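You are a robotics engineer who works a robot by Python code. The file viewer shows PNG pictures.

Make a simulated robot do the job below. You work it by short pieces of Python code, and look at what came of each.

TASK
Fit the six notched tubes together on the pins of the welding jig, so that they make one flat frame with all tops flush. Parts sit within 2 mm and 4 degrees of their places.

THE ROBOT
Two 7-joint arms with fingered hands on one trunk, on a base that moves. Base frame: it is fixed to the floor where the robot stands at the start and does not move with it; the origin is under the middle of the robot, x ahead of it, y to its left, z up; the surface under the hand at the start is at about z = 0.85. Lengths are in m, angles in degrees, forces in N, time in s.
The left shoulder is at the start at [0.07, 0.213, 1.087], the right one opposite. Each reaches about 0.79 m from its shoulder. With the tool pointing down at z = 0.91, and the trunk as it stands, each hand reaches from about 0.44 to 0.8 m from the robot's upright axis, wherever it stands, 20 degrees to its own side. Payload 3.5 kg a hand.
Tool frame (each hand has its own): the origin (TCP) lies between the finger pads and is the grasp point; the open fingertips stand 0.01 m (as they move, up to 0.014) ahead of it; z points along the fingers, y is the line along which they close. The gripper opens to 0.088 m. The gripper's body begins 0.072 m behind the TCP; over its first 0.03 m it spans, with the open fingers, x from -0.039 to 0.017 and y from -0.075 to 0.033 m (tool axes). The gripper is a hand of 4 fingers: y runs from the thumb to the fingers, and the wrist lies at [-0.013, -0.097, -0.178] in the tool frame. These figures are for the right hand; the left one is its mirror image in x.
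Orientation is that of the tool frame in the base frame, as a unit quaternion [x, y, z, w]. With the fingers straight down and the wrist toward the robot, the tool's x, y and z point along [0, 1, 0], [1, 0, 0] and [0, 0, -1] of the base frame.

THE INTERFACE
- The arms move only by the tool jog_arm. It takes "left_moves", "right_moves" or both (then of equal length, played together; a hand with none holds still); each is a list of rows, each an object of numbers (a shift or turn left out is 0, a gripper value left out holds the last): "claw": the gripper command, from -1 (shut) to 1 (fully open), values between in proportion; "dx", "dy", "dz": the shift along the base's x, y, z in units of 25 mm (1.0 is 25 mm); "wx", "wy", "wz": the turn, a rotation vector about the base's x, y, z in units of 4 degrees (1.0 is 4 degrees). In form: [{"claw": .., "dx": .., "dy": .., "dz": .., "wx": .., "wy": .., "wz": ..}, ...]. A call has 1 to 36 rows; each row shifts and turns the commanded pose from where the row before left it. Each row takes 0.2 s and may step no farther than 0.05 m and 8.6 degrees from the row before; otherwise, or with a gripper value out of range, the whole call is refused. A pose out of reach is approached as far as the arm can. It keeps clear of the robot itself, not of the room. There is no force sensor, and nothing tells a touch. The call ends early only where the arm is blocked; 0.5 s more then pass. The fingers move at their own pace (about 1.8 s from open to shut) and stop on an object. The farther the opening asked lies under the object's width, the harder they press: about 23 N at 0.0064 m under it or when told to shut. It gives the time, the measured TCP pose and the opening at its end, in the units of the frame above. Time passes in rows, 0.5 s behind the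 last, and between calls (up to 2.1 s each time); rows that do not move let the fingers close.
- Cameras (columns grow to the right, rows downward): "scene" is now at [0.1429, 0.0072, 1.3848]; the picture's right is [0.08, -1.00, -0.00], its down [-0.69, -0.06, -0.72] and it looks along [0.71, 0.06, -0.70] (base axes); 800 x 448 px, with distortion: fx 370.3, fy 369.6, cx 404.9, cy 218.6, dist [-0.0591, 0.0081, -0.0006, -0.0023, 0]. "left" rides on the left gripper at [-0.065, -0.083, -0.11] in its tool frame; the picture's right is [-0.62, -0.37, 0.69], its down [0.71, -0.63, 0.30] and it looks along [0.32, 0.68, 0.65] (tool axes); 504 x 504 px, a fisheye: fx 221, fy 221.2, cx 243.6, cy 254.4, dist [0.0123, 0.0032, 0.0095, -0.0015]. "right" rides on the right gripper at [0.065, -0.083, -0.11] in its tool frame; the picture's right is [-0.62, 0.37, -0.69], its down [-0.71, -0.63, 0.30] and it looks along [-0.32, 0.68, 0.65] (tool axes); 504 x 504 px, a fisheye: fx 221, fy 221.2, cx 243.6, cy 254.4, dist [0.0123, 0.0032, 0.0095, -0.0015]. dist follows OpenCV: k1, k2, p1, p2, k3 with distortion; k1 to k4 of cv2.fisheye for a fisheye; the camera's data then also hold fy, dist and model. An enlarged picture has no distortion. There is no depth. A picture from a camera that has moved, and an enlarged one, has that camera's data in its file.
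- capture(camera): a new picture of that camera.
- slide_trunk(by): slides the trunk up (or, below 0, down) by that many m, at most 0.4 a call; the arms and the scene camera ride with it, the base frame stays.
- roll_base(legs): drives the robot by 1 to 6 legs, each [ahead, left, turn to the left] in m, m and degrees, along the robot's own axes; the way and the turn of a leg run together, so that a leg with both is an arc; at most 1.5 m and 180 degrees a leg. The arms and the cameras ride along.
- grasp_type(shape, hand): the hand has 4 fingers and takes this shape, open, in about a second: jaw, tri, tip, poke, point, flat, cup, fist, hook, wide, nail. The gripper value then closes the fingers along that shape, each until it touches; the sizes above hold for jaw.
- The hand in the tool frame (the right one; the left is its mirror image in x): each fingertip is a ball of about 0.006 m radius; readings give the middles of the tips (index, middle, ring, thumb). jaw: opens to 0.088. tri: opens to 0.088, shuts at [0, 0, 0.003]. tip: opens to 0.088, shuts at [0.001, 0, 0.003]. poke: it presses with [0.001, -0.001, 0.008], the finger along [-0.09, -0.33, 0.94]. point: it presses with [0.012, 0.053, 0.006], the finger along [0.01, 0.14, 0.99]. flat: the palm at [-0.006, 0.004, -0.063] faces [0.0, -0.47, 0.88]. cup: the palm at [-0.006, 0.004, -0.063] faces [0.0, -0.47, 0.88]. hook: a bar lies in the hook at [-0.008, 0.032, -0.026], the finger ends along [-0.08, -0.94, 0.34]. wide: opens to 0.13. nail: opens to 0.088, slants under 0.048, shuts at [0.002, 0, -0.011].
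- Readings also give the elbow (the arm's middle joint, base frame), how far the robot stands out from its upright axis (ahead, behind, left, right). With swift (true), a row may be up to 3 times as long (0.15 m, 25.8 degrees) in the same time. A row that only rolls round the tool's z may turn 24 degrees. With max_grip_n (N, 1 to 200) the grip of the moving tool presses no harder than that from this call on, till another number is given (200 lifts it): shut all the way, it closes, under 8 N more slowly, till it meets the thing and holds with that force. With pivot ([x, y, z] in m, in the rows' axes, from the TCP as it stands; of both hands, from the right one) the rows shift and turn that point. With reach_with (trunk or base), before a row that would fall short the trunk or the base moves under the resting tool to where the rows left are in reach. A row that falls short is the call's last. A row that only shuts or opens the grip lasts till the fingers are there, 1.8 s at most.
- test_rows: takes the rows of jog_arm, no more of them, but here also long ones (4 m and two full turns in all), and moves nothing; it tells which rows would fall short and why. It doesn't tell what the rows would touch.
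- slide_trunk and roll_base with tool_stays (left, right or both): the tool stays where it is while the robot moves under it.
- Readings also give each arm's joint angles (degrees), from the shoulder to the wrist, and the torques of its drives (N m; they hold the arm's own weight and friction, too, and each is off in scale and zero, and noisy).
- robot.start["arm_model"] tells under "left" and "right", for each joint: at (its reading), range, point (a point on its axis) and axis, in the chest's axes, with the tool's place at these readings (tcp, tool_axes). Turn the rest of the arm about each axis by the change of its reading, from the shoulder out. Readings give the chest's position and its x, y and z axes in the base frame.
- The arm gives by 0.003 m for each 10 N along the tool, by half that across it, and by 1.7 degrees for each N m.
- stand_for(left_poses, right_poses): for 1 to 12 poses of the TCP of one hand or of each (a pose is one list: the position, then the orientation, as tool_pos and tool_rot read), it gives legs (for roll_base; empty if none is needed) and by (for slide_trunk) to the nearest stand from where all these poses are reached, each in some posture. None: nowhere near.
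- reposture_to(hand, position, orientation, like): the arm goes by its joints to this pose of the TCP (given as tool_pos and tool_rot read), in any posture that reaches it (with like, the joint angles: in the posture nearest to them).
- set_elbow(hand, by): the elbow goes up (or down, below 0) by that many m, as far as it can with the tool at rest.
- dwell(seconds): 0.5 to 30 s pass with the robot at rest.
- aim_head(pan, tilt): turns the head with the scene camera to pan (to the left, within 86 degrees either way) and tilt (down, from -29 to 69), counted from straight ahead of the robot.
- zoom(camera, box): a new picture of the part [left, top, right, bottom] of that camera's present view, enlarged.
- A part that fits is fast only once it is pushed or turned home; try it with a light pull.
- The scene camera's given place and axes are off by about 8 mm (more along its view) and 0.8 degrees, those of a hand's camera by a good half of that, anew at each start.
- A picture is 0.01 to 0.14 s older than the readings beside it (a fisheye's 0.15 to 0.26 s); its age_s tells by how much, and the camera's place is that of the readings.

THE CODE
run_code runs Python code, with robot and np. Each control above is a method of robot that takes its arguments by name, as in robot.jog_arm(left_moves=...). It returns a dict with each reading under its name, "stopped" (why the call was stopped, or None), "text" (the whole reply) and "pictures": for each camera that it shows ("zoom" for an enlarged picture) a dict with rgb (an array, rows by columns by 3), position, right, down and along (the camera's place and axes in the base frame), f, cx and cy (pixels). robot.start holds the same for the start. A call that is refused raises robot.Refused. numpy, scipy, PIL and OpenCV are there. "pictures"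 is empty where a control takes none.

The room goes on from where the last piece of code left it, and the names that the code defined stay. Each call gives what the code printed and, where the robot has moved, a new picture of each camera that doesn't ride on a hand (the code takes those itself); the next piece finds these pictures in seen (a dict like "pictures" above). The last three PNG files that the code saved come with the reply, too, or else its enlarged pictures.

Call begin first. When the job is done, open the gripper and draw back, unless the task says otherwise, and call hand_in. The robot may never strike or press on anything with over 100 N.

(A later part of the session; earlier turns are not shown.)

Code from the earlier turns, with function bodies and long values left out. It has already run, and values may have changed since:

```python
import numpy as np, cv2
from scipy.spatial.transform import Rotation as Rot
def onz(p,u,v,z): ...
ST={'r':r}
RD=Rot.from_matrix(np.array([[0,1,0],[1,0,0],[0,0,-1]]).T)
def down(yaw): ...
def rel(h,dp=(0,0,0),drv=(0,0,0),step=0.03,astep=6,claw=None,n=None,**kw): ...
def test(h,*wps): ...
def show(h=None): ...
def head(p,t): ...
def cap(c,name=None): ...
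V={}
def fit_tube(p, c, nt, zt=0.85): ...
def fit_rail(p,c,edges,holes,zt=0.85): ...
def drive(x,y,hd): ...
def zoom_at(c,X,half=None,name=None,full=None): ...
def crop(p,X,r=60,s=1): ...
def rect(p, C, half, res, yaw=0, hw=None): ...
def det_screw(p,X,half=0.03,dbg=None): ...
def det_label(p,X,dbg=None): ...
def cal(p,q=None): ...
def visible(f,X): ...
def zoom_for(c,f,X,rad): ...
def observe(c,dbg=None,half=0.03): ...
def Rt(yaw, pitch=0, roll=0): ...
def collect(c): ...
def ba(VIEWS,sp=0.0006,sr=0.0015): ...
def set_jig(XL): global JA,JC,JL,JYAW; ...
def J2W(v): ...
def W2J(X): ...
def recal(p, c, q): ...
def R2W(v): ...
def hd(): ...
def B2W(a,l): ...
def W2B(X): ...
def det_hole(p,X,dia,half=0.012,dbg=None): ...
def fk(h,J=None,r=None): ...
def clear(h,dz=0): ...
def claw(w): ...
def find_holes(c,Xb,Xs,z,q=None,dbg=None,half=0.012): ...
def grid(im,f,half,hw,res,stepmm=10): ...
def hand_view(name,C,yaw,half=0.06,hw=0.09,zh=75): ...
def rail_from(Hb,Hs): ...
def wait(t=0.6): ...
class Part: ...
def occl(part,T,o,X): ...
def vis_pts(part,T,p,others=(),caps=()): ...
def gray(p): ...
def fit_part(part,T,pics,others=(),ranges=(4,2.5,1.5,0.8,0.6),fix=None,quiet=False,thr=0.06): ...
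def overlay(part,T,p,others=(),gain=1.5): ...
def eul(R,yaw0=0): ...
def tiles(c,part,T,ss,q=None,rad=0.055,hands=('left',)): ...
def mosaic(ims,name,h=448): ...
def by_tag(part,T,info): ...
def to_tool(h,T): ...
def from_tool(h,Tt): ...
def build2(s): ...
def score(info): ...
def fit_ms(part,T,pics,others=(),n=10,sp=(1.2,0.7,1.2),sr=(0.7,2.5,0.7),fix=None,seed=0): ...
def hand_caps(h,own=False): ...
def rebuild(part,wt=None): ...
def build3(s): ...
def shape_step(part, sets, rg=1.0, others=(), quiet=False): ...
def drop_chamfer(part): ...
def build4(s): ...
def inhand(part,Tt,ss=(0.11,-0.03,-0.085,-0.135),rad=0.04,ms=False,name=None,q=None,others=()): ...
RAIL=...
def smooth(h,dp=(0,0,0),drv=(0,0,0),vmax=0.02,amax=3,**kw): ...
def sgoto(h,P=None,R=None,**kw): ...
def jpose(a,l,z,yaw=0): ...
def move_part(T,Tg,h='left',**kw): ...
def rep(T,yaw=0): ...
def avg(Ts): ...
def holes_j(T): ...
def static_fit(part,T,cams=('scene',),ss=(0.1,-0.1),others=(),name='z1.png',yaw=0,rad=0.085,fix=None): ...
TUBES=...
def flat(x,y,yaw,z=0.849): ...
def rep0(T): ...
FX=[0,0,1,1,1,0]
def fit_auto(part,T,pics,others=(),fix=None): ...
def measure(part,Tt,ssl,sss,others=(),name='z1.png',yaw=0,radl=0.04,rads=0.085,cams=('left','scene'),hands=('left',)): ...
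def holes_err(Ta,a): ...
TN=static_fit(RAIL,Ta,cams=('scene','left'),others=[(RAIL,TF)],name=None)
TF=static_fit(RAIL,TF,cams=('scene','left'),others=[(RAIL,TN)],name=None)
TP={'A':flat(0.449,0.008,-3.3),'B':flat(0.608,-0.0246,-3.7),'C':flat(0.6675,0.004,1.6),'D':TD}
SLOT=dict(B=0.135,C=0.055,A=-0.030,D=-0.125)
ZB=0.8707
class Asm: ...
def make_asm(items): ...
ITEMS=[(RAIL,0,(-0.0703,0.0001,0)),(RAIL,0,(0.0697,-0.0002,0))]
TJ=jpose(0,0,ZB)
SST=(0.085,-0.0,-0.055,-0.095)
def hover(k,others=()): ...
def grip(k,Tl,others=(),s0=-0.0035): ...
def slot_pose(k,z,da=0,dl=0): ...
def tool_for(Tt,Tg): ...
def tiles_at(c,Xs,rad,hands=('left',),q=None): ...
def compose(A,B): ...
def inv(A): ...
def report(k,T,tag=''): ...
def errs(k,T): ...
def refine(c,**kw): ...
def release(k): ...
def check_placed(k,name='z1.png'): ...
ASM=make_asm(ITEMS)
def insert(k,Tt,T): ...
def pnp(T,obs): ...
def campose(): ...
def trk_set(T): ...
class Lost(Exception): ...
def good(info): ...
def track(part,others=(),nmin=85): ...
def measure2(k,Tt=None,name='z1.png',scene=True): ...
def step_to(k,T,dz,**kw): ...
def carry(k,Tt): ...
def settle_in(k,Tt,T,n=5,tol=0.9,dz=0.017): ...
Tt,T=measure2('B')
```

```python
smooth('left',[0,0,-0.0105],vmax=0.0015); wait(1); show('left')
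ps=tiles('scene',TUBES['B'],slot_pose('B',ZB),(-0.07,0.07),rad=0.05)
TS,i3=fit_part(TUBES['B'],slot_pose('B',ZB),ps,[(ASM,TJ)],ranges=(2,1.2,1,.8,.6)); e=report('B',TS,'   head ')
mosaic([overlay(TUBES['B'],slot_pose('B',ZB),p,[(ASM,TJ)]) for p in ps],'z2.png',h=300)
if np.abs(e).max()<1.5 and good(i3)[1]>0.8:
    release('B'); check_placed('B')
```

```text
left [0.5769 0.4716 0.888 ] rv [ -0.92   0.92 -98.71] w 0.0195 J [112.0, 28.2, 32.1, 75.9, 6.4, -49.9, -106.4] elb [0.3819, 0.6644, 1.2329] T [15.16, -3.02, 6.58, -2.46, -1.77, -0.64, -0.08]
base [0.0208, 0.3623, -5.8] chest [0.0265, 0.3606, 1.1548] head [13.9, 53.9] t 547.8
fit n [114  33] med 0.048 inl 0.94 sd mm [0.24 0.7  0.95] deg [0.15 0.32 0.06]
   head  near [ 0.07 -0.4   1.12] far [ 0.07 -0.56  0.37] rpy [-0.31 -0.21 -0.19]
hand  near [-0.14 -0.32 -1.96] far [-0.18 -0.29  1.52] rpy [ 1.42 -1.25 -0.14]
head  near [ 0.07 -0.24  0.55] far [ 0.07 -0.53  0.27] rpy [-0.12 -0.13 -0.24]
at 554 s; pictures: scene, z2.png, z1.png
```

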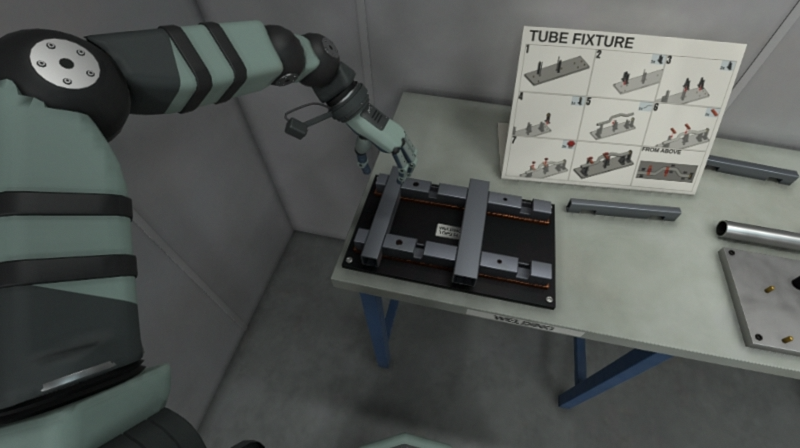

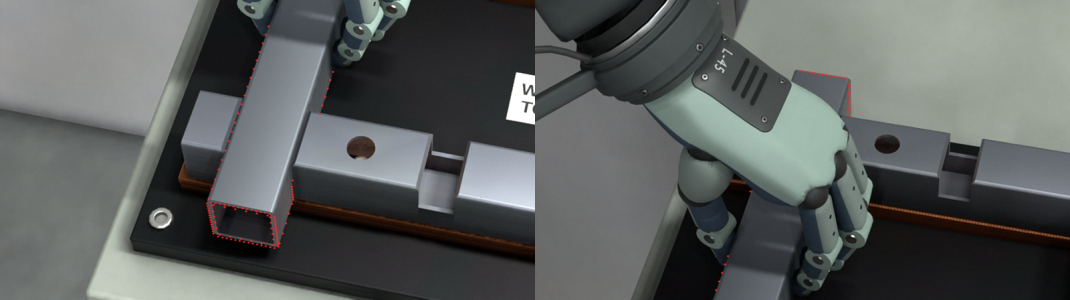

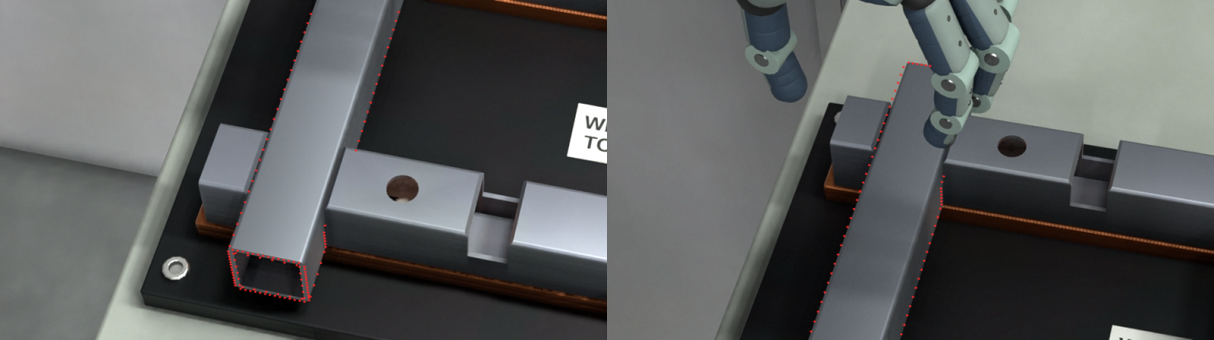

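```python
ITEMS.append((TUBES['B'],-90,(-0.0002,0.1347,0.0002))); ASM=make_asm(ITEMS)
sgoto('left',R2W([0.52,0.18,1.06]),Rt(hd()),vmax=0.04,amax=7)
drive(*B2W(0.03,-0.09),-4.8); head(10,48); wait()
pd=tiles('scene',TUBES['C'],TP['C'],(-0.05,),rad=0.125); Tb,_=fit_auto(TUBES['C'],TP['C'],pd,fix=FX); rep0(Tb)
f=cal(cap('scene')); print('sheet foot',[W2B(onz(cal(V['BC0']),u,v,0.849)) for u,v in[(5,79),(745,62)]])
Tl=hover('C'); cap('left','z2.png');
```

```text
fit n [131] med 0.093 inl 0.77 sd mm [0.08 0.07 0.  ] deg [0.   0.   0.07]
   world [0.6681 0.0039 0.849 ] rpy [0.   0.   1.59] bench [0.6654 0.0597 0.849 ]
sheet foot [array([0.7194, 0.2114, 0.849 ]), array([ 0.7558, -0.1081,  0.849 ])]
left [ 0.6663 -0.0008  0.9005] rv [ 0.08 -0.24  0.16] w 0.0315 J [115.3, 14.0, 38.1, 83.1, 38.2, 7.1, -12.9] elb [0.3909, 0.1461, 1.2591] T [14.75, 0.39, 4.13, -3.08, -0.32, 0.64, -0.04]
base [0.0232, -0.0839, -5.9] chest [0.0275, -0.0839, 1.1538] head [10.1, 48.0] t 570.1
fit n [60 21 45 55] med 0.091 inl 0.93 sd mm [0.12 0.08 0.23] deg [0.16 0.39 0.1 ]
   world [0.6689 0.0047 0.8483] rpy [0.19 1.34 1.74] bench [0.6662 0.0606 0.8483]
   world [0.668  0.0042 0.849 ] rpy [0.   0.   1.66] bench [0.6654 0.06   0.849 ]
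y0 20 0.36 | y1 6 -0.19 | y2 6 -0.12 | y3 9 -0.04 | y4 12 0.06 | y5 20 -0.1 |
at 570 s; pictures: scene, z1.png, z2.png
```

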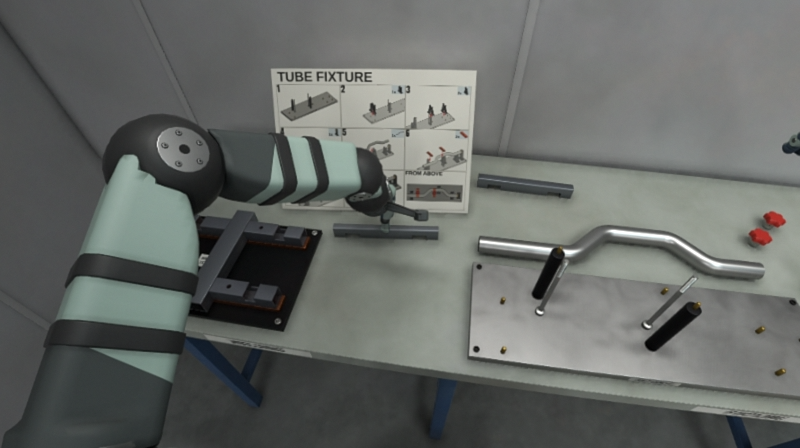

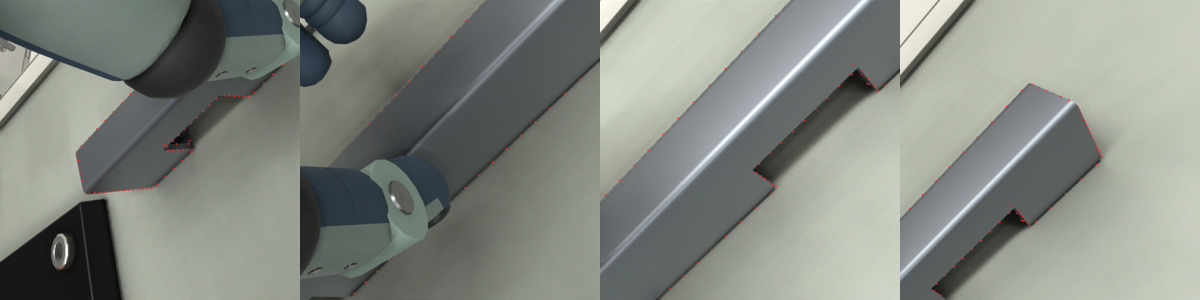

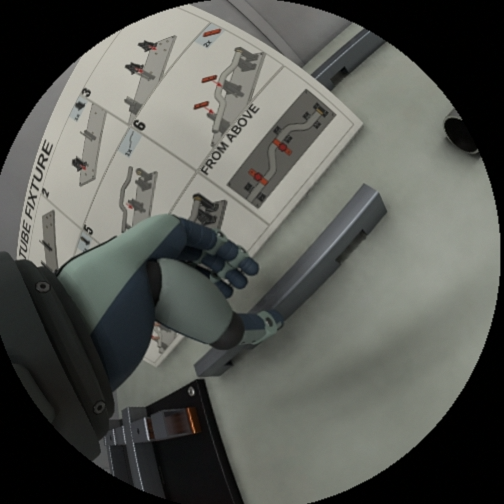

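```python
pl=tiles('left',TUBES['C'],Tl,SST,rad=0.04)
for W_ in(0.0145,0.015):
  for r_ in(0.0009,0.0013,0.0018):
    pt_=Part(0.220,W_,0.030,[(0.07,0.0307),(-0.07,0.0307)],False,nd=0.015,r=r_); T_,i_=fit_part(pt_,Tl,pl,ranges=(1,.8,.6,.6),quiet=True); print(W_,r_,np.median(np.abs(i_['e'])).round(3),good(i_),eul(T_[0]))
```

```text
0.0145 0.0009 0.049 (173, np.float64(0.9611111111111111)) [0.22 0.41 1.71]
0.0145 0.0013 0.052 (172, np.float64(0.9555555555555556)) [0.16 1.21 1.68]
0.0145 0.0018 0.073 (153, np.float64(0.85)) [0.05 2.34 1.62]
0.015 0.0009 0.053 (140, np.float64(0.7734806629834254)) [ 0.21 -0.53  1.71]
0.015 0.0013 0.051 (151, np.float64(0.8388888888888889)) [0.2  0.28 1.71]
0.015 0.0018 0.097 (160, np.float64(0.8888888888888888)) [0.27 1.53 1.75]
at 570 s; pictures: 1683_zoom.png, 1684_zoom.png, 1685_zoom.png
```

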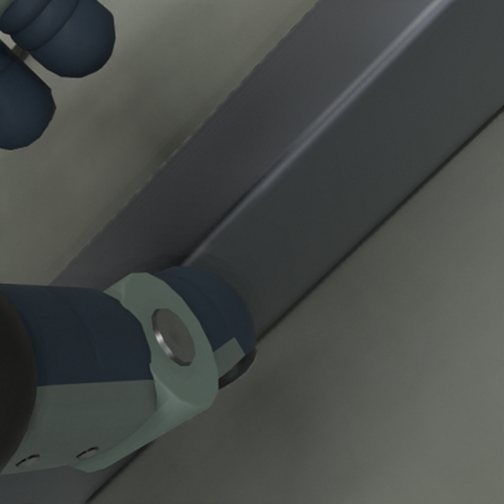

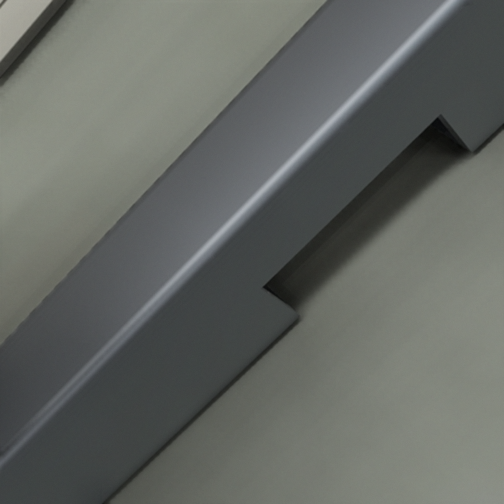

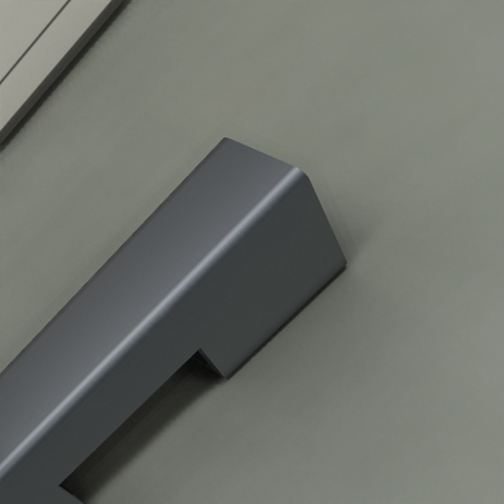

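```python
TUBES['C']=Part(0.220,0.0147,0.030,[(0.07,0.0307),(-0.07,0.0307)],False,nd=0.015,r=0.001)
Tl,_=fit_part(TUBES['C'],Tl,pl,ranges=(1,.8,.6,.6)); rep0(Tl)
Tg_=flat(Tl[1][0]-0.0012,Tl[1][1],eul(Tl[0])[2],Tl[1][2]+0.001)
Tt,T=grip('C',Tg_); trk_set(T)
```

```text
fit n [60 21 45 54] med 0.053 inl 0.98 sd mm [0.1  0.07 0.18] deg [0.15 0.31 0.08]
   world [0.669  0.0048 0.8485] rpy [0.24 0.29 1.72] bench [0.6663 0.0606 0.8485]
left [0.6708 0.0018 0.8674] rv [ 0.   -0.16  0.  ] w 0.0087 J [110.8, 13.2, 36.7, 80.2, 35.2, 8.9, -13.7] elb [0.3986, 0.144, 1.2368] T [15.2, 0.56, 4.32, -3.05, -0.36, 0.74, -0.04]
base [0.0232, -0.0839, -5.9] chest [0.0276, -0.0838, 1.1538] head [10.1, 48.0] t 574.5
[[-0.0004, 0.0088, 0.0028], [0.0101, 0.0073, 0.0021], [0.0232, 0.0047, 0.0], [-0.0006, -0.0126, 0.0021]]
fit n [17 11 15 18] med 0.179 inl 0.59 sd mm [0.39 0.34 0.62] deg [0.65 1.09 0.4 ]
in tool [-12.51   2.01  18.18] [ 7.79 -1.87  8.66]
   world [ 0.6729 -0.0107  0.8492] rpy [ 7.77 -2.03  8.66] bench [0.6714 0.0455 0.8492]
fit n [28  5 29 29] med 0.04 inl 0.77 sd mm [0.21 0.47 0.31] deg [0.34 0.79 0.24]
in tool [-11.91  10.95  21.9 ] [14.18 -9.05 13.55]
   world [ 0.6834 -0.0109  0.8703] rpy [14.2  -9.31 13.71] bench [0.6819 0.0462 0.8703]
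at 578 s; pictures: scene, z1.png
```

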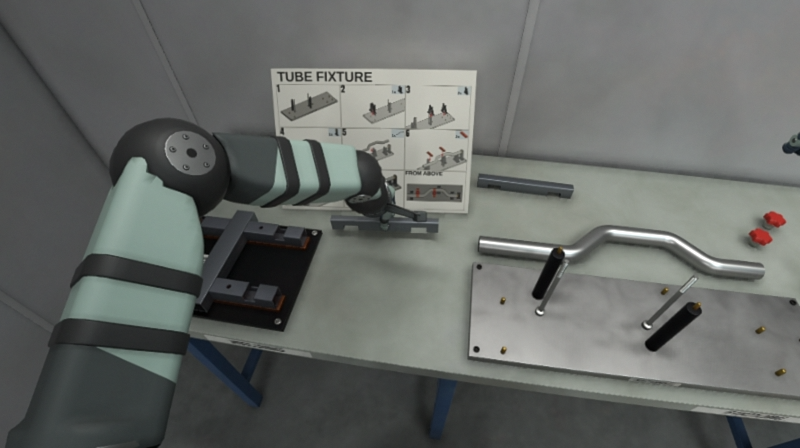

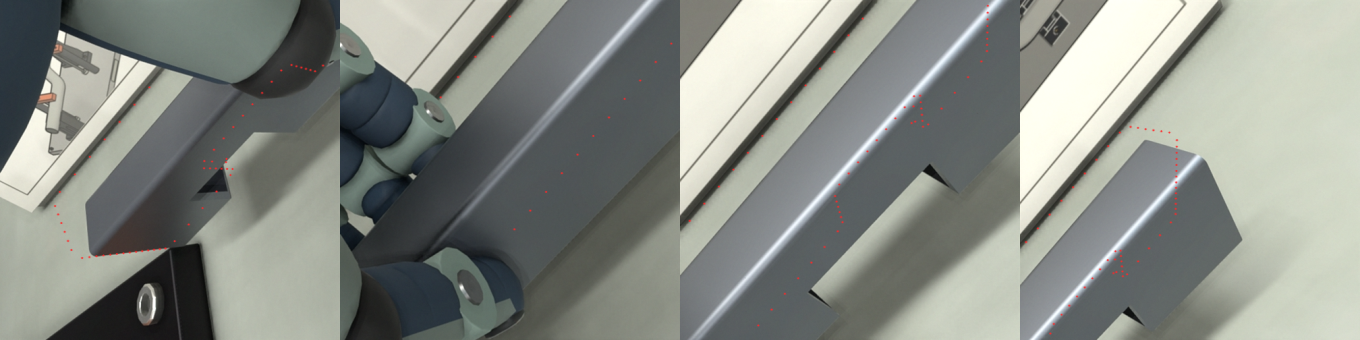

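```python
def acquire(part,others=(),name='z1.png',zc=0.0195):
    Tn=from_tool('left',(RD.inv()*Rot.from_euler('z',4,degrees=True),np.array([0.003,-0.002,zc]))); pt=tiles('left',part,Tn,SST,rad=0.05); c=np.array([0,0,0.017]); res=[]
    grid=sorted([(x,y,z) for x in(-3,0,3) for y in(-8,0,8) for z in(-4,-2,0,2,4,6)],key=lambda v:abs(v[0])/3+abs(v[1])/8+abs(v[2])/4)
    for x,y,z in grid:
        R=Tn[0]*Rot.from_euler('ZYX',[z,y,x],degrees=True); T,info=fit_part(part,(R,Tn[1]+Tn[0].apply(c)-R.apply(c)),pt,others,ranges=(3,2.2,1.6,1.1,.8,.6,.6),quiet=True)
        res.append((*good(info),T))
        if res[-1][0]>140 and res[-1][1]>0.92: break
    n,fr,T=max(res,key=lambda r:r[0]); Tt=to_tool('left',T); print('acquire',n,round(fr,2),len(res),'in tool',(Tt[1]*1e3).round(1),eul(RD*Tt[0]))
    mosaic([overlay(part,T,p,others) for p in pt],name,h=340); trk_set(T); return Tt,T
Tt,T=acquire(TUBES['C']); rep0(T); show('left'); print(ST['r']['left_fingertips'])
```

```text
acquire 164 0.84 54 in tool [ 3.8 -4.3 18.5] [-0.48 -0.37  2.09]
   world [0.6681 0.0047 0.8737] rpy [-0.41 -0.61  2.25] bench [0.6653 0.0605 0.8737]
left [0.6723 0.0009 0.8922] rv [ 0.08 -0.24  0.16] w 0.0076 J [114.2, 13.6, 37.3, 81.8, 37.0, 6.9, -13.3] elb [0.3963, 0.1432, 1.2543] T [15.75, -0.08, 4.71, -3.48, -0.53, 0.95, -0.03]
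base [0.0232, -0.0839, -5.9] chest [0.0279, -0.0838, 1.1538] head [10.1, 48.0] t 578.3
[[-0.0071, 0.008, 0.0039], [0.0082, 0.0086, 0.0037], [0.0227, 0.0075, 0.0001], [0.0023, -0.0143, 0.0019]]
at 578 s; pictures: z1.png
```

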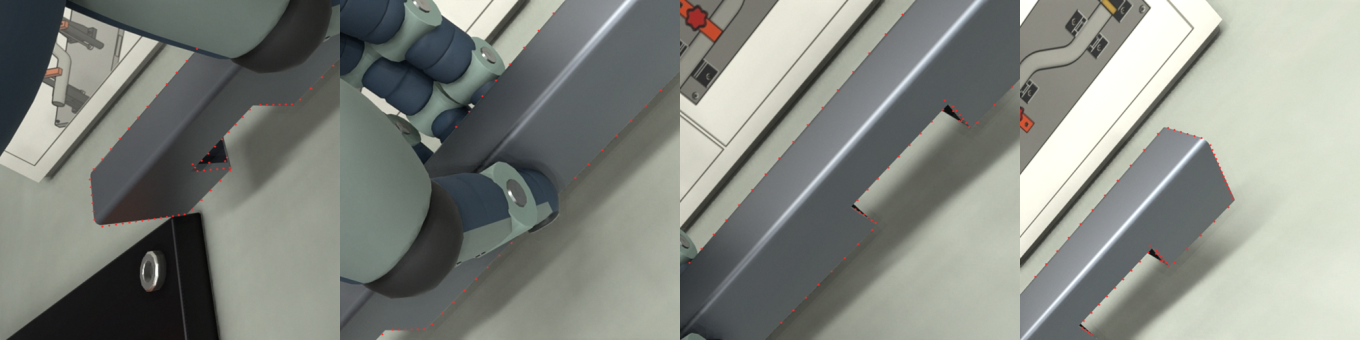

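```python
part=TUBES['C']
def watch(part,n=4,dt=0.7,others=()):
    for i in range(n):
        wait(dt)
        try: T_,_,g=track(part,others)
        except Lost as e: print('lost',e); _,T_=acquire(part,others); g=None
        Tt=to_tool('left',T_); print(ST['r']['clock'],g,eul(RD*Tt[0]),(Tt[1]*1e3).round(1),(np.array(ST['r']['left_fingertips'])[:,:2]*1e3).round(1).tolist(),ST['r']['left_gripper_width'])
    return Tt,T_
watch(part,3)
smooth('left',[0,0,-0.015],vmax=0.004); watch(part,2)
rel('left',claw=-1,n=3,max_grip_n=12); watch(part,3)
smooth('left',[0,0,0.015],vmax=0.004); Tt,T=watch(part,3); cap('left','z1.png');
```

```text
579.0 (154, 0.87, 20) [-1.12  0.17  2.58] [ 3.4 -4.2 18.7] [[-2.0, 9.3], [9.5, 9.2], [23.0, 7.0], [0.9, -13.2]] 0.0081
579.7 (157, 0.87, 20) [-1.39 -0.49  4.64] [ 2.2 -4.5 18.6] [[-1.5, 10.0], [8.5, 8.2], [22.9, 5.2], [0.6, -13.3]] 0.0082
580.4 (149, 0.86, 20) [0.06 1.6  6.49] [ 2.9 -4.8 18.7] [[-4.2, 8.9], [8.5, 8.2], [23.0, 7.2], [0.6, -13.3]] 0.0075
582.6 (156, 0.89, 2) [0.86 1.48 8.41] [ 4.2 -2.8 20.9] [[-4.2, 8.9], [8.5, 8.2], [23.0, 7.2], [0.6, -13.3]] 0.0071
583.3 (159, 0.9, 7) [0.23 1.44 6.87] [ 4.4 -2.9 21. ] [[-3.7, 8.8], [8.5, 8.2], [23.8, 7.2], [0.4, -12.2]] 0.0069
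585.1 (161, 0.9, 12) [-2.16 -0.15  4.32] [ 3.6 -2.5 21.3] [[-5.8, 8.9], [9.3, 8.6], [23.6, 7.8], [1.1, -14.1]] 0.0091
585.8 (161, 0.89, 20) [-2.1  -0.1   4.29] [ 3.7 -2.5 21.3] [[-5.8, 8.9], [9.3, 8.6], [23.6, 7.8], [1.1, -14.1]] 0.0091
586.5 (161, 0.89, 20) [-2.11 -0.13  4.3 ] [ 3.6 -2.4 21.2] [[-5.8, 8.9], [9.3, 8.6], [23.1, 7.6], [0.6, -14.0]] 0.0092
588.7 (150, 0.84, 20) [-1.81  1.    6.09] [ 2.6 -3.2 20.7] [[-5.8, 8.9], [9.3, 8.6], [22.9, 6.7], [0.6, -14.0]] 0.0099
589.4 (148, 0.84, 20) [-1.9   1.04  5.63] [ 2.5 -3.3 20.5] [[-5.8, 8.9], [9.3, 8.6], [22.9, 6.7], [0.6, -14.0]] 0.0099
590.1 (152, 0.85, 20) [-1.82  0.93  5.69] [ 2.5 -3.3 20.7] [[-5.8, 8.9], [9.3, 8.6], [22.9, 6.7], [0.6, -14.0]] 0.0099
at 590 s; pictures: scene, z1.png
```

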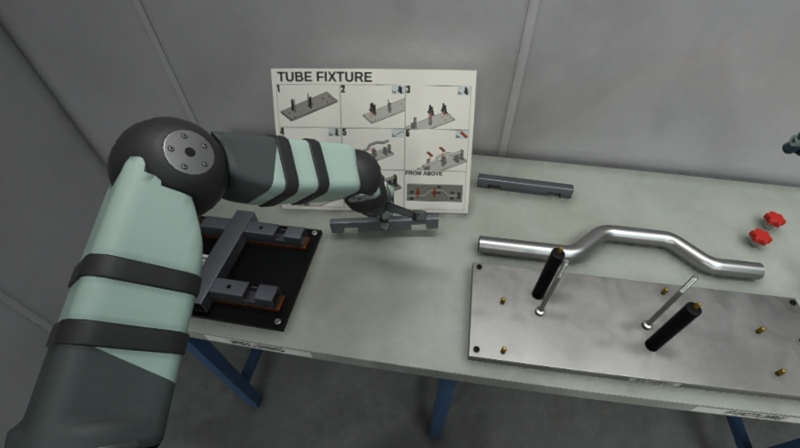

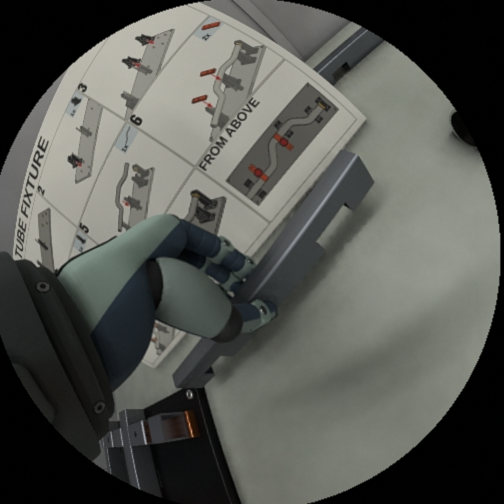

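```python
pl=tiles('left',part,T,SST,rad=0.042); res=[]
for W_ in(0.0147,0.015):
  for r_ in(0.001,0.0014,0.0018,0.0021):
    pt_=Part(0.220,W_,0.030,[(0.07,0.0307),(-0.07,0.0307)],False,nd=0.015,r=r_); T_,i_=fit_part(pt_,T,pl,ranges=(1,.8,.6,.6),quiet=True); print(W_,r_,np.median(np.abs(i_['e'])).round(3),good(i_),eul(T_[0])); res.append((score(i_)*len(i_['e']),pt_,T_))
_,part,T=max(res,key=lambda r:r[0]); TUBES['C']=part; trk_set(T); print(part.W,part.r)
smooth('left',[-0.02,0,0.04],vmax=0.012); sgoto('left',R2W([0.53,0.165,1.02]),None,vmax=0.025)
Tt,T=watch(part,1,1.5); cap('left','z1.png');
```

```text
0.0147 0.001 0.107 (149, np.float64(0.8370786516853933)) [-1.77  0.8   5.84]
0.0147 0.0014 0.051 (159, np.float64(0.8983050847457628)) [-1.69  1.68  5.82]
0.0147 0.0018 0.046 (159, np.float64(0.8983050847457628)) [-1.73  2.49  5.75]
0.0147 0.0021 0.055 (157, np.float64(0.8920454545454546)) [-1.81  2.94  5.67]
0.015 0.001 0.098 (127, np.float64(0.7175141242937854)) [-1.78  1.1   5.79]
0.015 0.0014 0.094 (131, np.float64(0.7401129943502824)) [-1.76  1.73  5.78]
0.015 0.0018 0.051 (158, np.float64(0.8926553672316384)) [-1.69  2.17  5.8 ]
0.015 0.0021 0.05 (156, np.float64(0.8863636363636364)) [-1.71  2.66  5.76]
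0.0147 0.0018
595.1 (162, 0.91, 1) [-1.89  2.07  6.61] [ 2.6 -2.8 21. ] [[-4.2, 8.9], [9.0, 7.9], [23.2, 5.1], [-1.1, -14.4]] 0.0099
at 595 s; pictures: scene, z1.png
```

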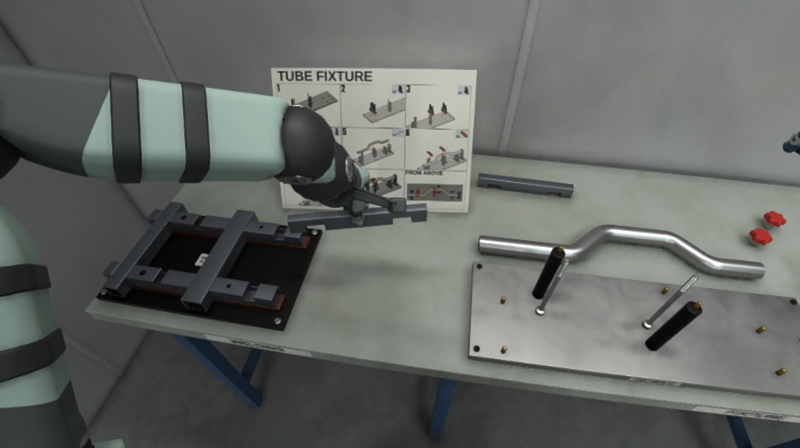

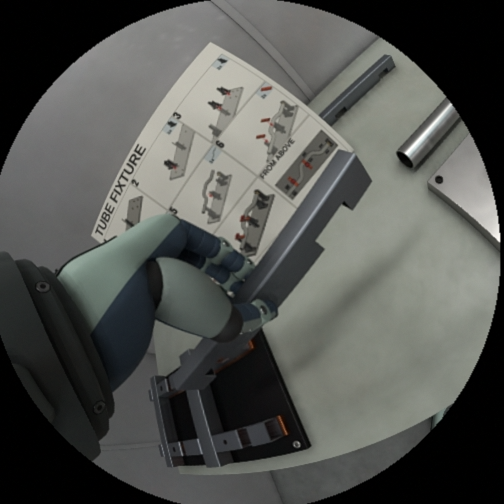

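```python
TUBES['C']=part=Part(0.220,0.015,0.030,[(0.07,0.0307),(-0.07,0.0307)],False,nd=0.015,r=0.0018)
_track=track
def track(part,others=(),nmin=85):
    try: return _track(part,others,nmin)
    except Lost as e:
        print('re-acquire',e); acquire(part,others); return _track(part,others,nmin)
def carry(k):
    part=TUBES[k]
    drive(*B2W(-0.01,0.386+SLOT[k]-0.165),-4.8); wait(1); T,_,g=track(part); Tt=to_tool('left',T); assert np.abs(eul(RD*Tt[0])).max()<11
    test('left',tool_for(Tt,slot_pose(k,0.98)),tool_for(Tt,slot_pose(k,ZB-0.005)))
    sgoto('left',*tool_for(Tt,slot_pose(k,0.98)),vmax=0.025,amax=5); wait(2)
    T,_,g=track(part); print(g); rep(T,-90)
    Tg=slot_pose(k,0.925); Tg=(Rot.from_rotvec((Tg[0]*T[0].inv()).as_rotvec()*0.7)*T[0],Tg[1])
    move_part(T,Tg,vmax=0.01); head(14,54); wait(2.5); show('left')
    return measure2(k)
Tt,T=carry('C')
```

```text
every row is in reach
left fingertips at the last pose, as now bent (base frame): [[0.563, 0.389, 0.883], [0.575, 0.386, 0.883], [0.589, 0.385, 0.887], [0.572, 0.41, 0.884]]
(166, 0.9, 7)
   jig frame mm [  0.31  60.87 980.16] rpy [-1.67  0.39 -0.97]
left [0.5672 0.3909 0.9443] rv [   2.23   -4.27 -101.89] w 0.0095 J [122.3, 30.4, 29.6, 83.5, 4.6, -49.6, -107.2] elb [0.3562, 0.6005, 1.2734] T [14.62, -3.34, 6.0, -3.14, -1.45, -0.14, -0.08]
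base [0.0176, 0.2851, -5.8] chest [0.02, 0.2801, 1.1525] head [14.0, 54.1] t 613.5
fit n [ 92 252 111 176  47] med 0.143 inl 0.69 sd mm [0.05 0.05 0.21] deg [0.11 0.07 0.02]
(176, 0.93, 0) (469, np.float64(0.69)) asm [2.  0.2 0.7] [-0.41  0.16  0.09] in tool [-3.95  0.61  6.74]
   hand  near [-2.08 -0.6  52.96] far [-2.09 -1.56 53.44] rpy [ 0.2  -0.29 -0.52]
   head  near [-1.32 -0.28 53.98] far [-1.33 -1.26 53.75] rpy [-0.09 -0.56 -0.52]
at 613 s; pictures: scene, z1.png
```

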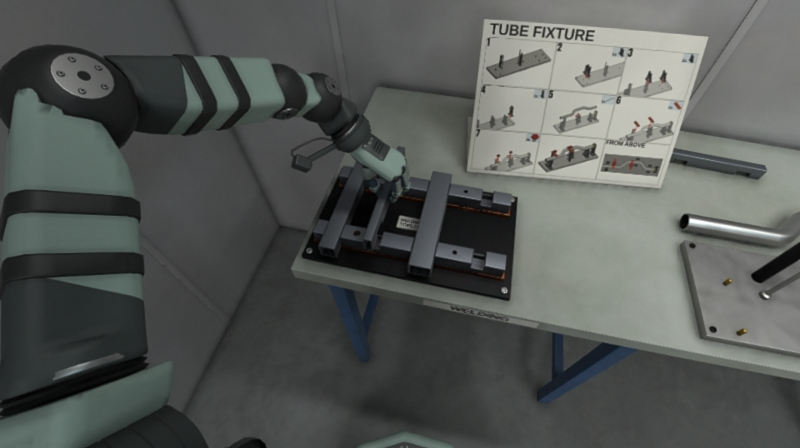

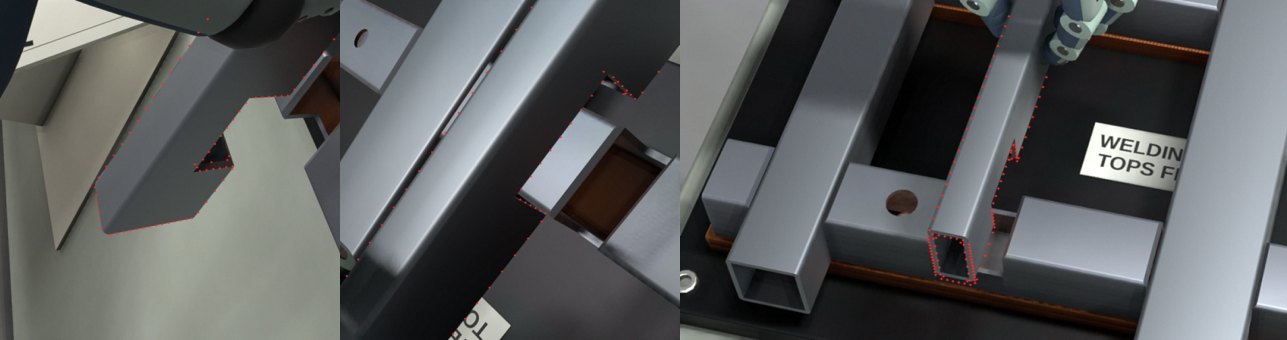

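```python
def rails_asm():
    A=make_asm(ITEMS); B=make_asm(ITEMS[:2]); B.boxes=A.boxes; return B
ASM=rails_asm()
def measure3(k,name='z1.png'):
    Tt,TL=measure2(k,name=None,scene=False); part=TUBES[k]
    ps=tiles('scene',part,TL,(-0.07,0.07),rad=0.05)
    TS,i3=fit_part(part,TL,ps,[(ASM,TJ)],ranges=(1.5,1.2,1,.8,.6),quiet=True); report(k,TS,'   head '); 
    if name: mosaic([overlay(part,TS,p,[(ASM,TJ)]) for p in ps],name,h=300)
    print('      T',ST['r']['left_joint torques'],good(i3))
    if good(i3)[1]>0.8 and np.abs(errs(k,TS)-errs(k,TL)).max()<2: return avg([TS,TL])
    return TL
T=measure3('C',None)
step_to('C',T,0.034,vmax=0.003); wait(2.5); T=measure3('C',None)
step_to('C',T,0.019,gr=0.6); wait(2.5); T=measure3('C')
```

```text
(176, 0.94, 0) (357, np.float64(0.76)) asm [2.  0.3 0.1] [-0.08  0.11  0.09] in tool [-3.94  0.68  6.72]
   hand  near [-2.05 -0.32 53.34] far [-2.05 -1.3  53.73] rpy [ 0.16 -0.55 -0.52]
   head  near [-1.36 -0.29 54.03] far [-1.37 -1.28 53.75] rpy [-0.11 -0.59 -0.53]
      T [14.62, -3.34, 6.0, -3.14, -1.45, -0.14, -0.08] (134, np.float64(0.950354609929078))
(163, 0.91, 0) (245, np.float64(0.82)) asm [ 0.8 -0.5 -0.2] [-0.02  0.17 -0.04] in tool [-3.98  0.64  6.64]
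   hand  near [-0.17 -0.17 33.69] far [-0.17 -0.2  33.32] rpy [-0.15 -0.31 -0.13]
   head  near [ 0.05 -0.36 34.62] far [ 0.05 -0.23 33.67] rpy [-0.39 -0.17 -0.07]
      T [14.62, -2.93, 5.86, -3.05, -1.37, -0.14, -0.06] (135, np.float64(0.9310344827586207))
(166, 0.93, 0) (245, np.float64(0.8)) asm [ 0.3 -1.3  0. ] [ 0.04  0.07 -0.03] in tool [-3.65  1.11  8.09]
   hand  near [ 0.08 -2.95 19.45] far [ 0.04  0.64 19.88] rpy [0.18 0.34 1.35]
   head  near [ 0.48 -3.03 20.28] far [ 0.44  0.33 20.09] rpy [-0.08  0.47  1.25]
      T [15.1, -2.33, 6.0, -3.4, -1.49, 0.1, -0.05] (127, np.float64(0.9338235294117647))
at 623 s; pictures: scene, z1.png
```

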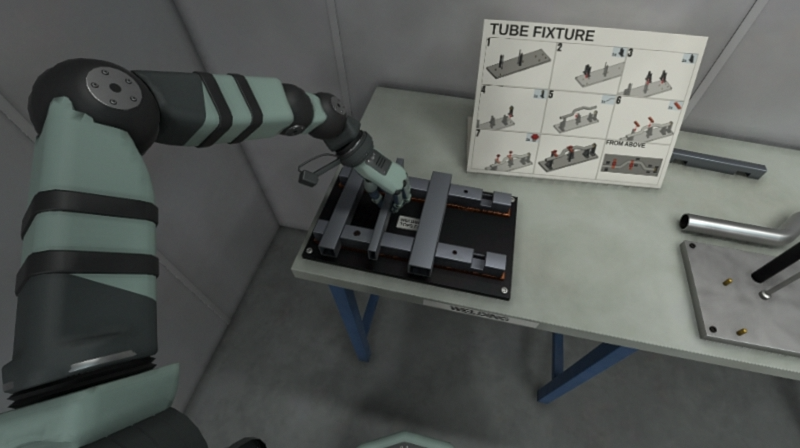

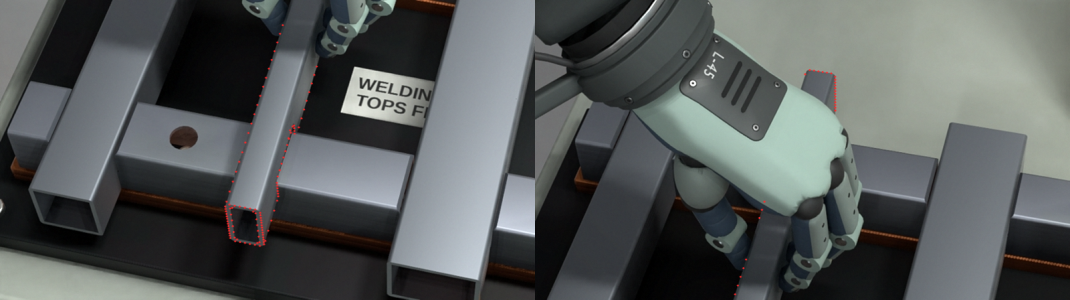

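```python
def settle3(k,T,n=3,tol=1.0):
    for i in range(n):
        step_to(k,T,0.0165,g=0.85,gr=0.65,vmax=0.0008); wait(2.5); T=measure3(k)
        e=errs(k,T)
        if np.abs(e[:,:2]).max()<tol and e[:,2].max()<18.5:
            step_to(k,T,0.0115,g=0.7,gr=0.5,vmax=0.0008); wait(2); return measure3(k)
    return T
T=settle3('C',T)
```

```text
fit n [ 62 280  58 165  35] med 0.154 inl 0.6 sd mm [0.05 0.04 0.07] deg [0.05 0.06 0.02]
Traceback (most recent call last):
  File "code94", line 9, in <module>
    T=settle3('C',T)
  File "code94", line 4, in settle3
    step_to(k,T,0.0165,g=0.85,gr=0.65,vmax=0.0008); wait(2.5); T=measure3(k)
                                                                 ~~~~~~~~^^^
  File "code93", line 6, in measure3
    Tt,TL=measure2(k,name=None,scene=False); part=TUBES[k]
          ~~~~~~~~^^^^^^^^^^^^^^^^^^^^^^^^^
  File "code79", line 9, in measure2
    if good(i2)[1]<0.68 or np.abs(off).max()>3.5: raise Lost(('asm',good(i2),off))
                                                  ^^^^^^^^^^^^^^^^^^^^^^^^^^^^^^^^
Lost: ('asm', (363, np.float64(0.605)), array([0.7893, 0.6208, 0.4059]))
at 628 s; pictures: scene, 1923_zoom.png, 1924_zoom.png, 1925_zoom.png
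```

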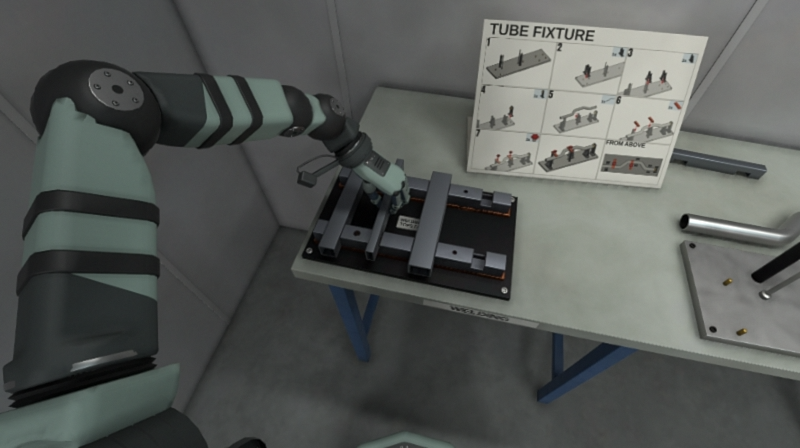

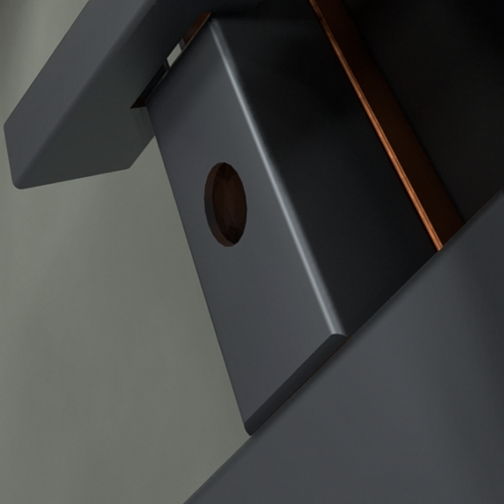

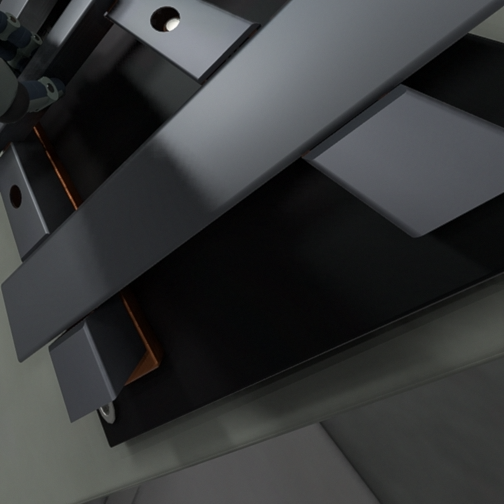

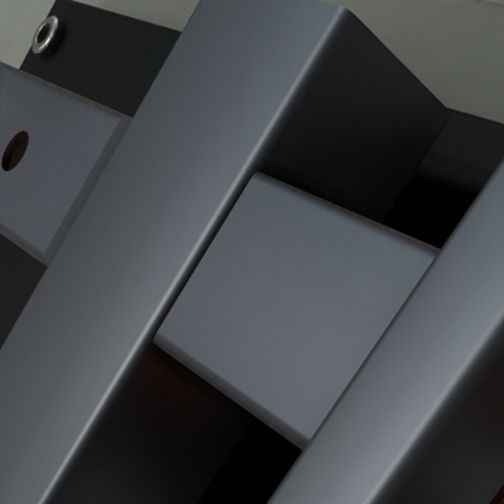

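```python
def measure4(k,name='z1.png'):
    part=TUBES[k]; TL,pt,g=track(part,[(ASM,TJ)]); 
    ps=tiles('scene',part,TL,(-0.07,0.07),rad=0.05)
    TS,i3=fit_part(part,TL,ps,[(ASM,TJ)],ranges=(2.5,2,1.5,1.2,1,.8,.6),quiet=True)
    if good(i3)[1]<0.88: TS,i3=fit_ms(part,TL,ps,[(ASM,TJ)],sp=(1,1,1),sr=(.2,.3,.2))
    # attitude from the hand camera, place from the head camera
    TM,i4=fit_part(part,(TL[0],TS[1]+TS[0].apply([0,0,.015])-TL[0].apply([0,0,.015])),ps,[(ASM,TJ)],ranges=(1,.8,.6),quiet=True,fix=[0,0,0,1,1,0])
    report(k,TL,'   hand raw'); report(k,TS,'   head    '); report(k,TM,'   merged  '); print('   ',g,good(i3),good(i4),'T',ST['r']['left_joint torques'])
    if name: mosaic([overlay(part,TM,p,[(ASM,TJ)]) for p in ps],name,h=300)
    if good(i3)[1]<0.8 or np.abs(errs(k,TS)-errs(k,TL)).max()>3.5: raise Lost('head')
    return TM
T=measure4('C')
oth=[(TUBES[j],slot_pose(j,ZB)) for j in'AB']+[(TUBES['C'],T)]
static_fit(RAIL,TN,others=oth,name=None); static_fit(RAIL,TF,others=oth,name=None);
```

```text
hand raw near [ 0.97  1.57 15.41] far [ 0.96  2.1  17.45] rpy [ 0.84 -0.1   0.09]
   head     near [ 0.45  0.84 16.39] far [ 0.45  1.56 17.8 ] rpy [0.58 0.21 0.17]
   merged   near [ 1.56  1.31 14.55] far [ 1.55  1.84 16.59] rpy [ 0.84 -0.1   0.09]
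    (150, 0.94, 0) (123, np.float64(0.9318181818181818)) (123, np.float64(0.9461538461538461)) T [14.82, -2.47, 5.8, -3.34, -1.41, -0.06, -0.06]
fit n [144 183] med 0.094 inl 0.81 sd mm [0.2  0.06 0.24] deg [0.1  0.35 0.06]
   jig frame mm [-69.79  -0.04 870.76] rpy [-0.01  0.08 -0.03]
fit n [ 61 168] med 0.094 inl 0.92 sd mm [0.25 0.05 0.25] deg [0.13 0.47 0.11]
   jig frame mm [ 70.26  -0.09 870.52] rpy [0.01 0.29 0.03]
at 628 s; pictures: z1.png
```

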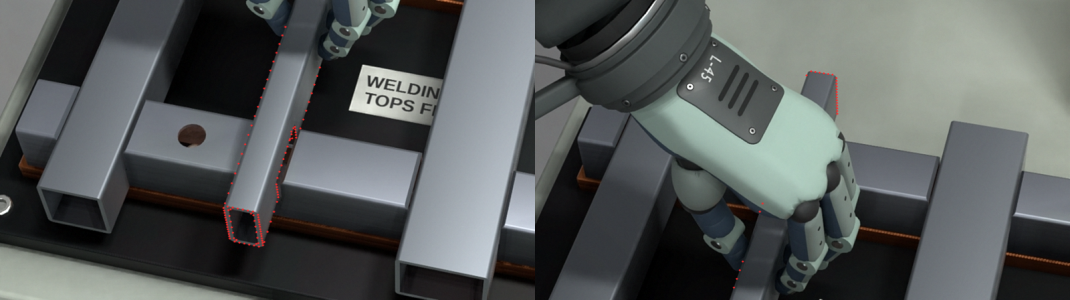

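```python
def measure4(k,name='z1.png'):
    part=TUBES[k]; s=SLOT[k]; T0,pt,g=track(part,[(ASM,TJ)])
    ls=sorted(set(float(np.clip(s+d,-.15,.10)) for d in(0.04,0.09)))
    pa=tiles_at('left',[J2W([a,l,0.895]) for a in(-.07,.07) for l in ls]+[J2W([-.07,max(s-0.04,-.155),0.895])],0.035)
    TA,i2=fit_part(ASM,TJ,pa,[(part,T0)],ranges=(2.5,2,1.5,1,.8,.6,.6),quiet=True); TL=compose(compose(TJ,inv(TA)),T0) if good(i2)[1]>0.55 else T0
    ps=tiles('scene',part,TL,(-0.07,0.07),rad=0.05)
    TS,i3=fit_part(part,TL,ps,[(ASM,TJ)],ranges=(2,1.5,1.2,1,.8,.6),quiet=True)
    if good(i3)[1]<0.88: TS,i3=fit_ms(part,TL,ps,[(ASM,TJ)],sp=(1,1,1),sr=(.2,.3,.2))
    report(k,TL,'   hand'); report(k,TS,'   head'); print('   ',g,[(good(i)[0],round(good(i)[1],2)) for i in(i2,i3)],'T',ST['r']['left_joint torques'])
    if name: mosaic([overlay(part,TS,p,[(ASM,TJ)]) for p in ps],name,h=300)
    if good(i3)[1]<0.8 or np.abs(errs(k,TS)-errs(k,TL)).max()>3: raise Lost('head')
    return avg([TS,TL])
smooth('left',-JL*0.0011,JL*0.4+[0,0,-0.1],vmax=0.0005,amax=0.2); smooth('left',[0,0,-0.004],vmax=0.0008); wait(2); T=measure4('C')
```

```text
hand near [ 0.26 -0.19 11.27] far [ 0.26 -0.37 12.15] rpy [ 0.36 -0.21 -0.2 ]
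   head near [ 0.42 -0.54 11.8 ] far [ 0.42 -0.53 12.62] rpy [ 0.34  0.34 -0.12]
    (137, 0.91, 0) [(209, np.float64(0.9)), (121, np.float64(0.91))] T [14.82, -2.18, 5.62, -3.11, -1.45, -0.18, -0.06]
at 633 s; pictures: scene, z1.png
```

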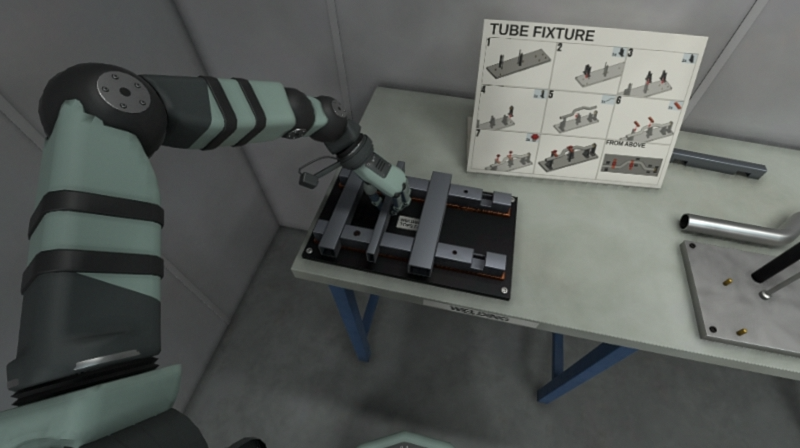

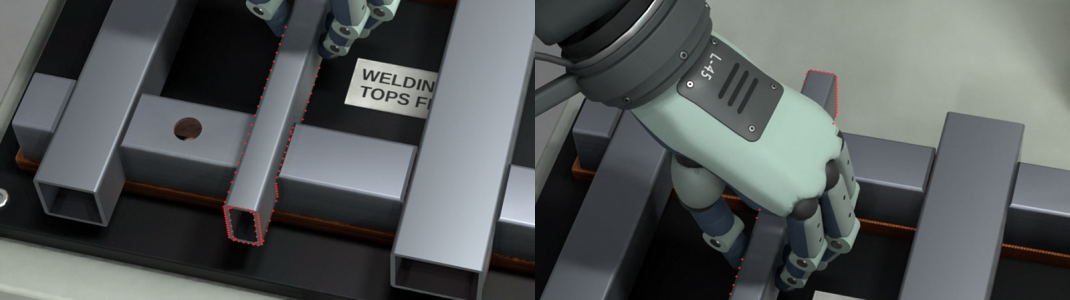

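```python
def home(k,dz):
    smooth('left',[0,0,-dz],vmax=0.0015); wait(1); show('left')
    ps=tiles('scene',TUBES[k],slot_pose(k,ZB),(-0.07,0.07),rad=0.05)
    TS,i3=fit_part(TUBES[k],slot_pose(k,ZB),ps,[(ASM,TJ)],ranges=(2,1.2,1,.8,.6)); e=report(k,TS,'   head ')
    mosaic([overlay(TUBES[k],slot_pose(k,ZB),p,[(ASM,TJ)]) for p in ps],'z1.png',h=300)
    if np.abs(e).max()<1.6 and good(i3)[1]>0.8:
        release(k); check_placed(k); print('released')
home('C',0.0125)
```

```text
left [0.5696 0.3923 0.8919] rv [   2.14   -3.44 -102.14] w 0.0096 J [115.0, 28.7, 28.6, 80.6, 1.5, -46.5, -108.9] elb [0.374, 0.5918, 1.2424] T [13.89, -3.35, 6.0, -2.07, -1.62, -0.55, -0.03]
base [0.0176, 0.2851, -5.8] chest [0.0202, 0.2805, 1.1525] head [14.0, 54.1] t 636.7
fit n [95 28] med 0.051 inl 0.98 sd mm [0.38 1.15 1.56] deg [0.24 0.32 0.07]
   head  near [-0.08 -0.83  0.57] far [-0.08 -0.49  0.28] rpy [-0.12 -0.09  0.02]
hand  near [ 0.13 -0.33 -0.43] far [ 0.13 -0.57 -0.54] rpy [-0.04 -0.96 -0.22]
head  near [-0.61 -1.15  1.54] far [-0.61 -0.86  1.32] rpy [-0.09  0.06 -0.  ]
released
at 643 s; pictures: scene, z1.png
```

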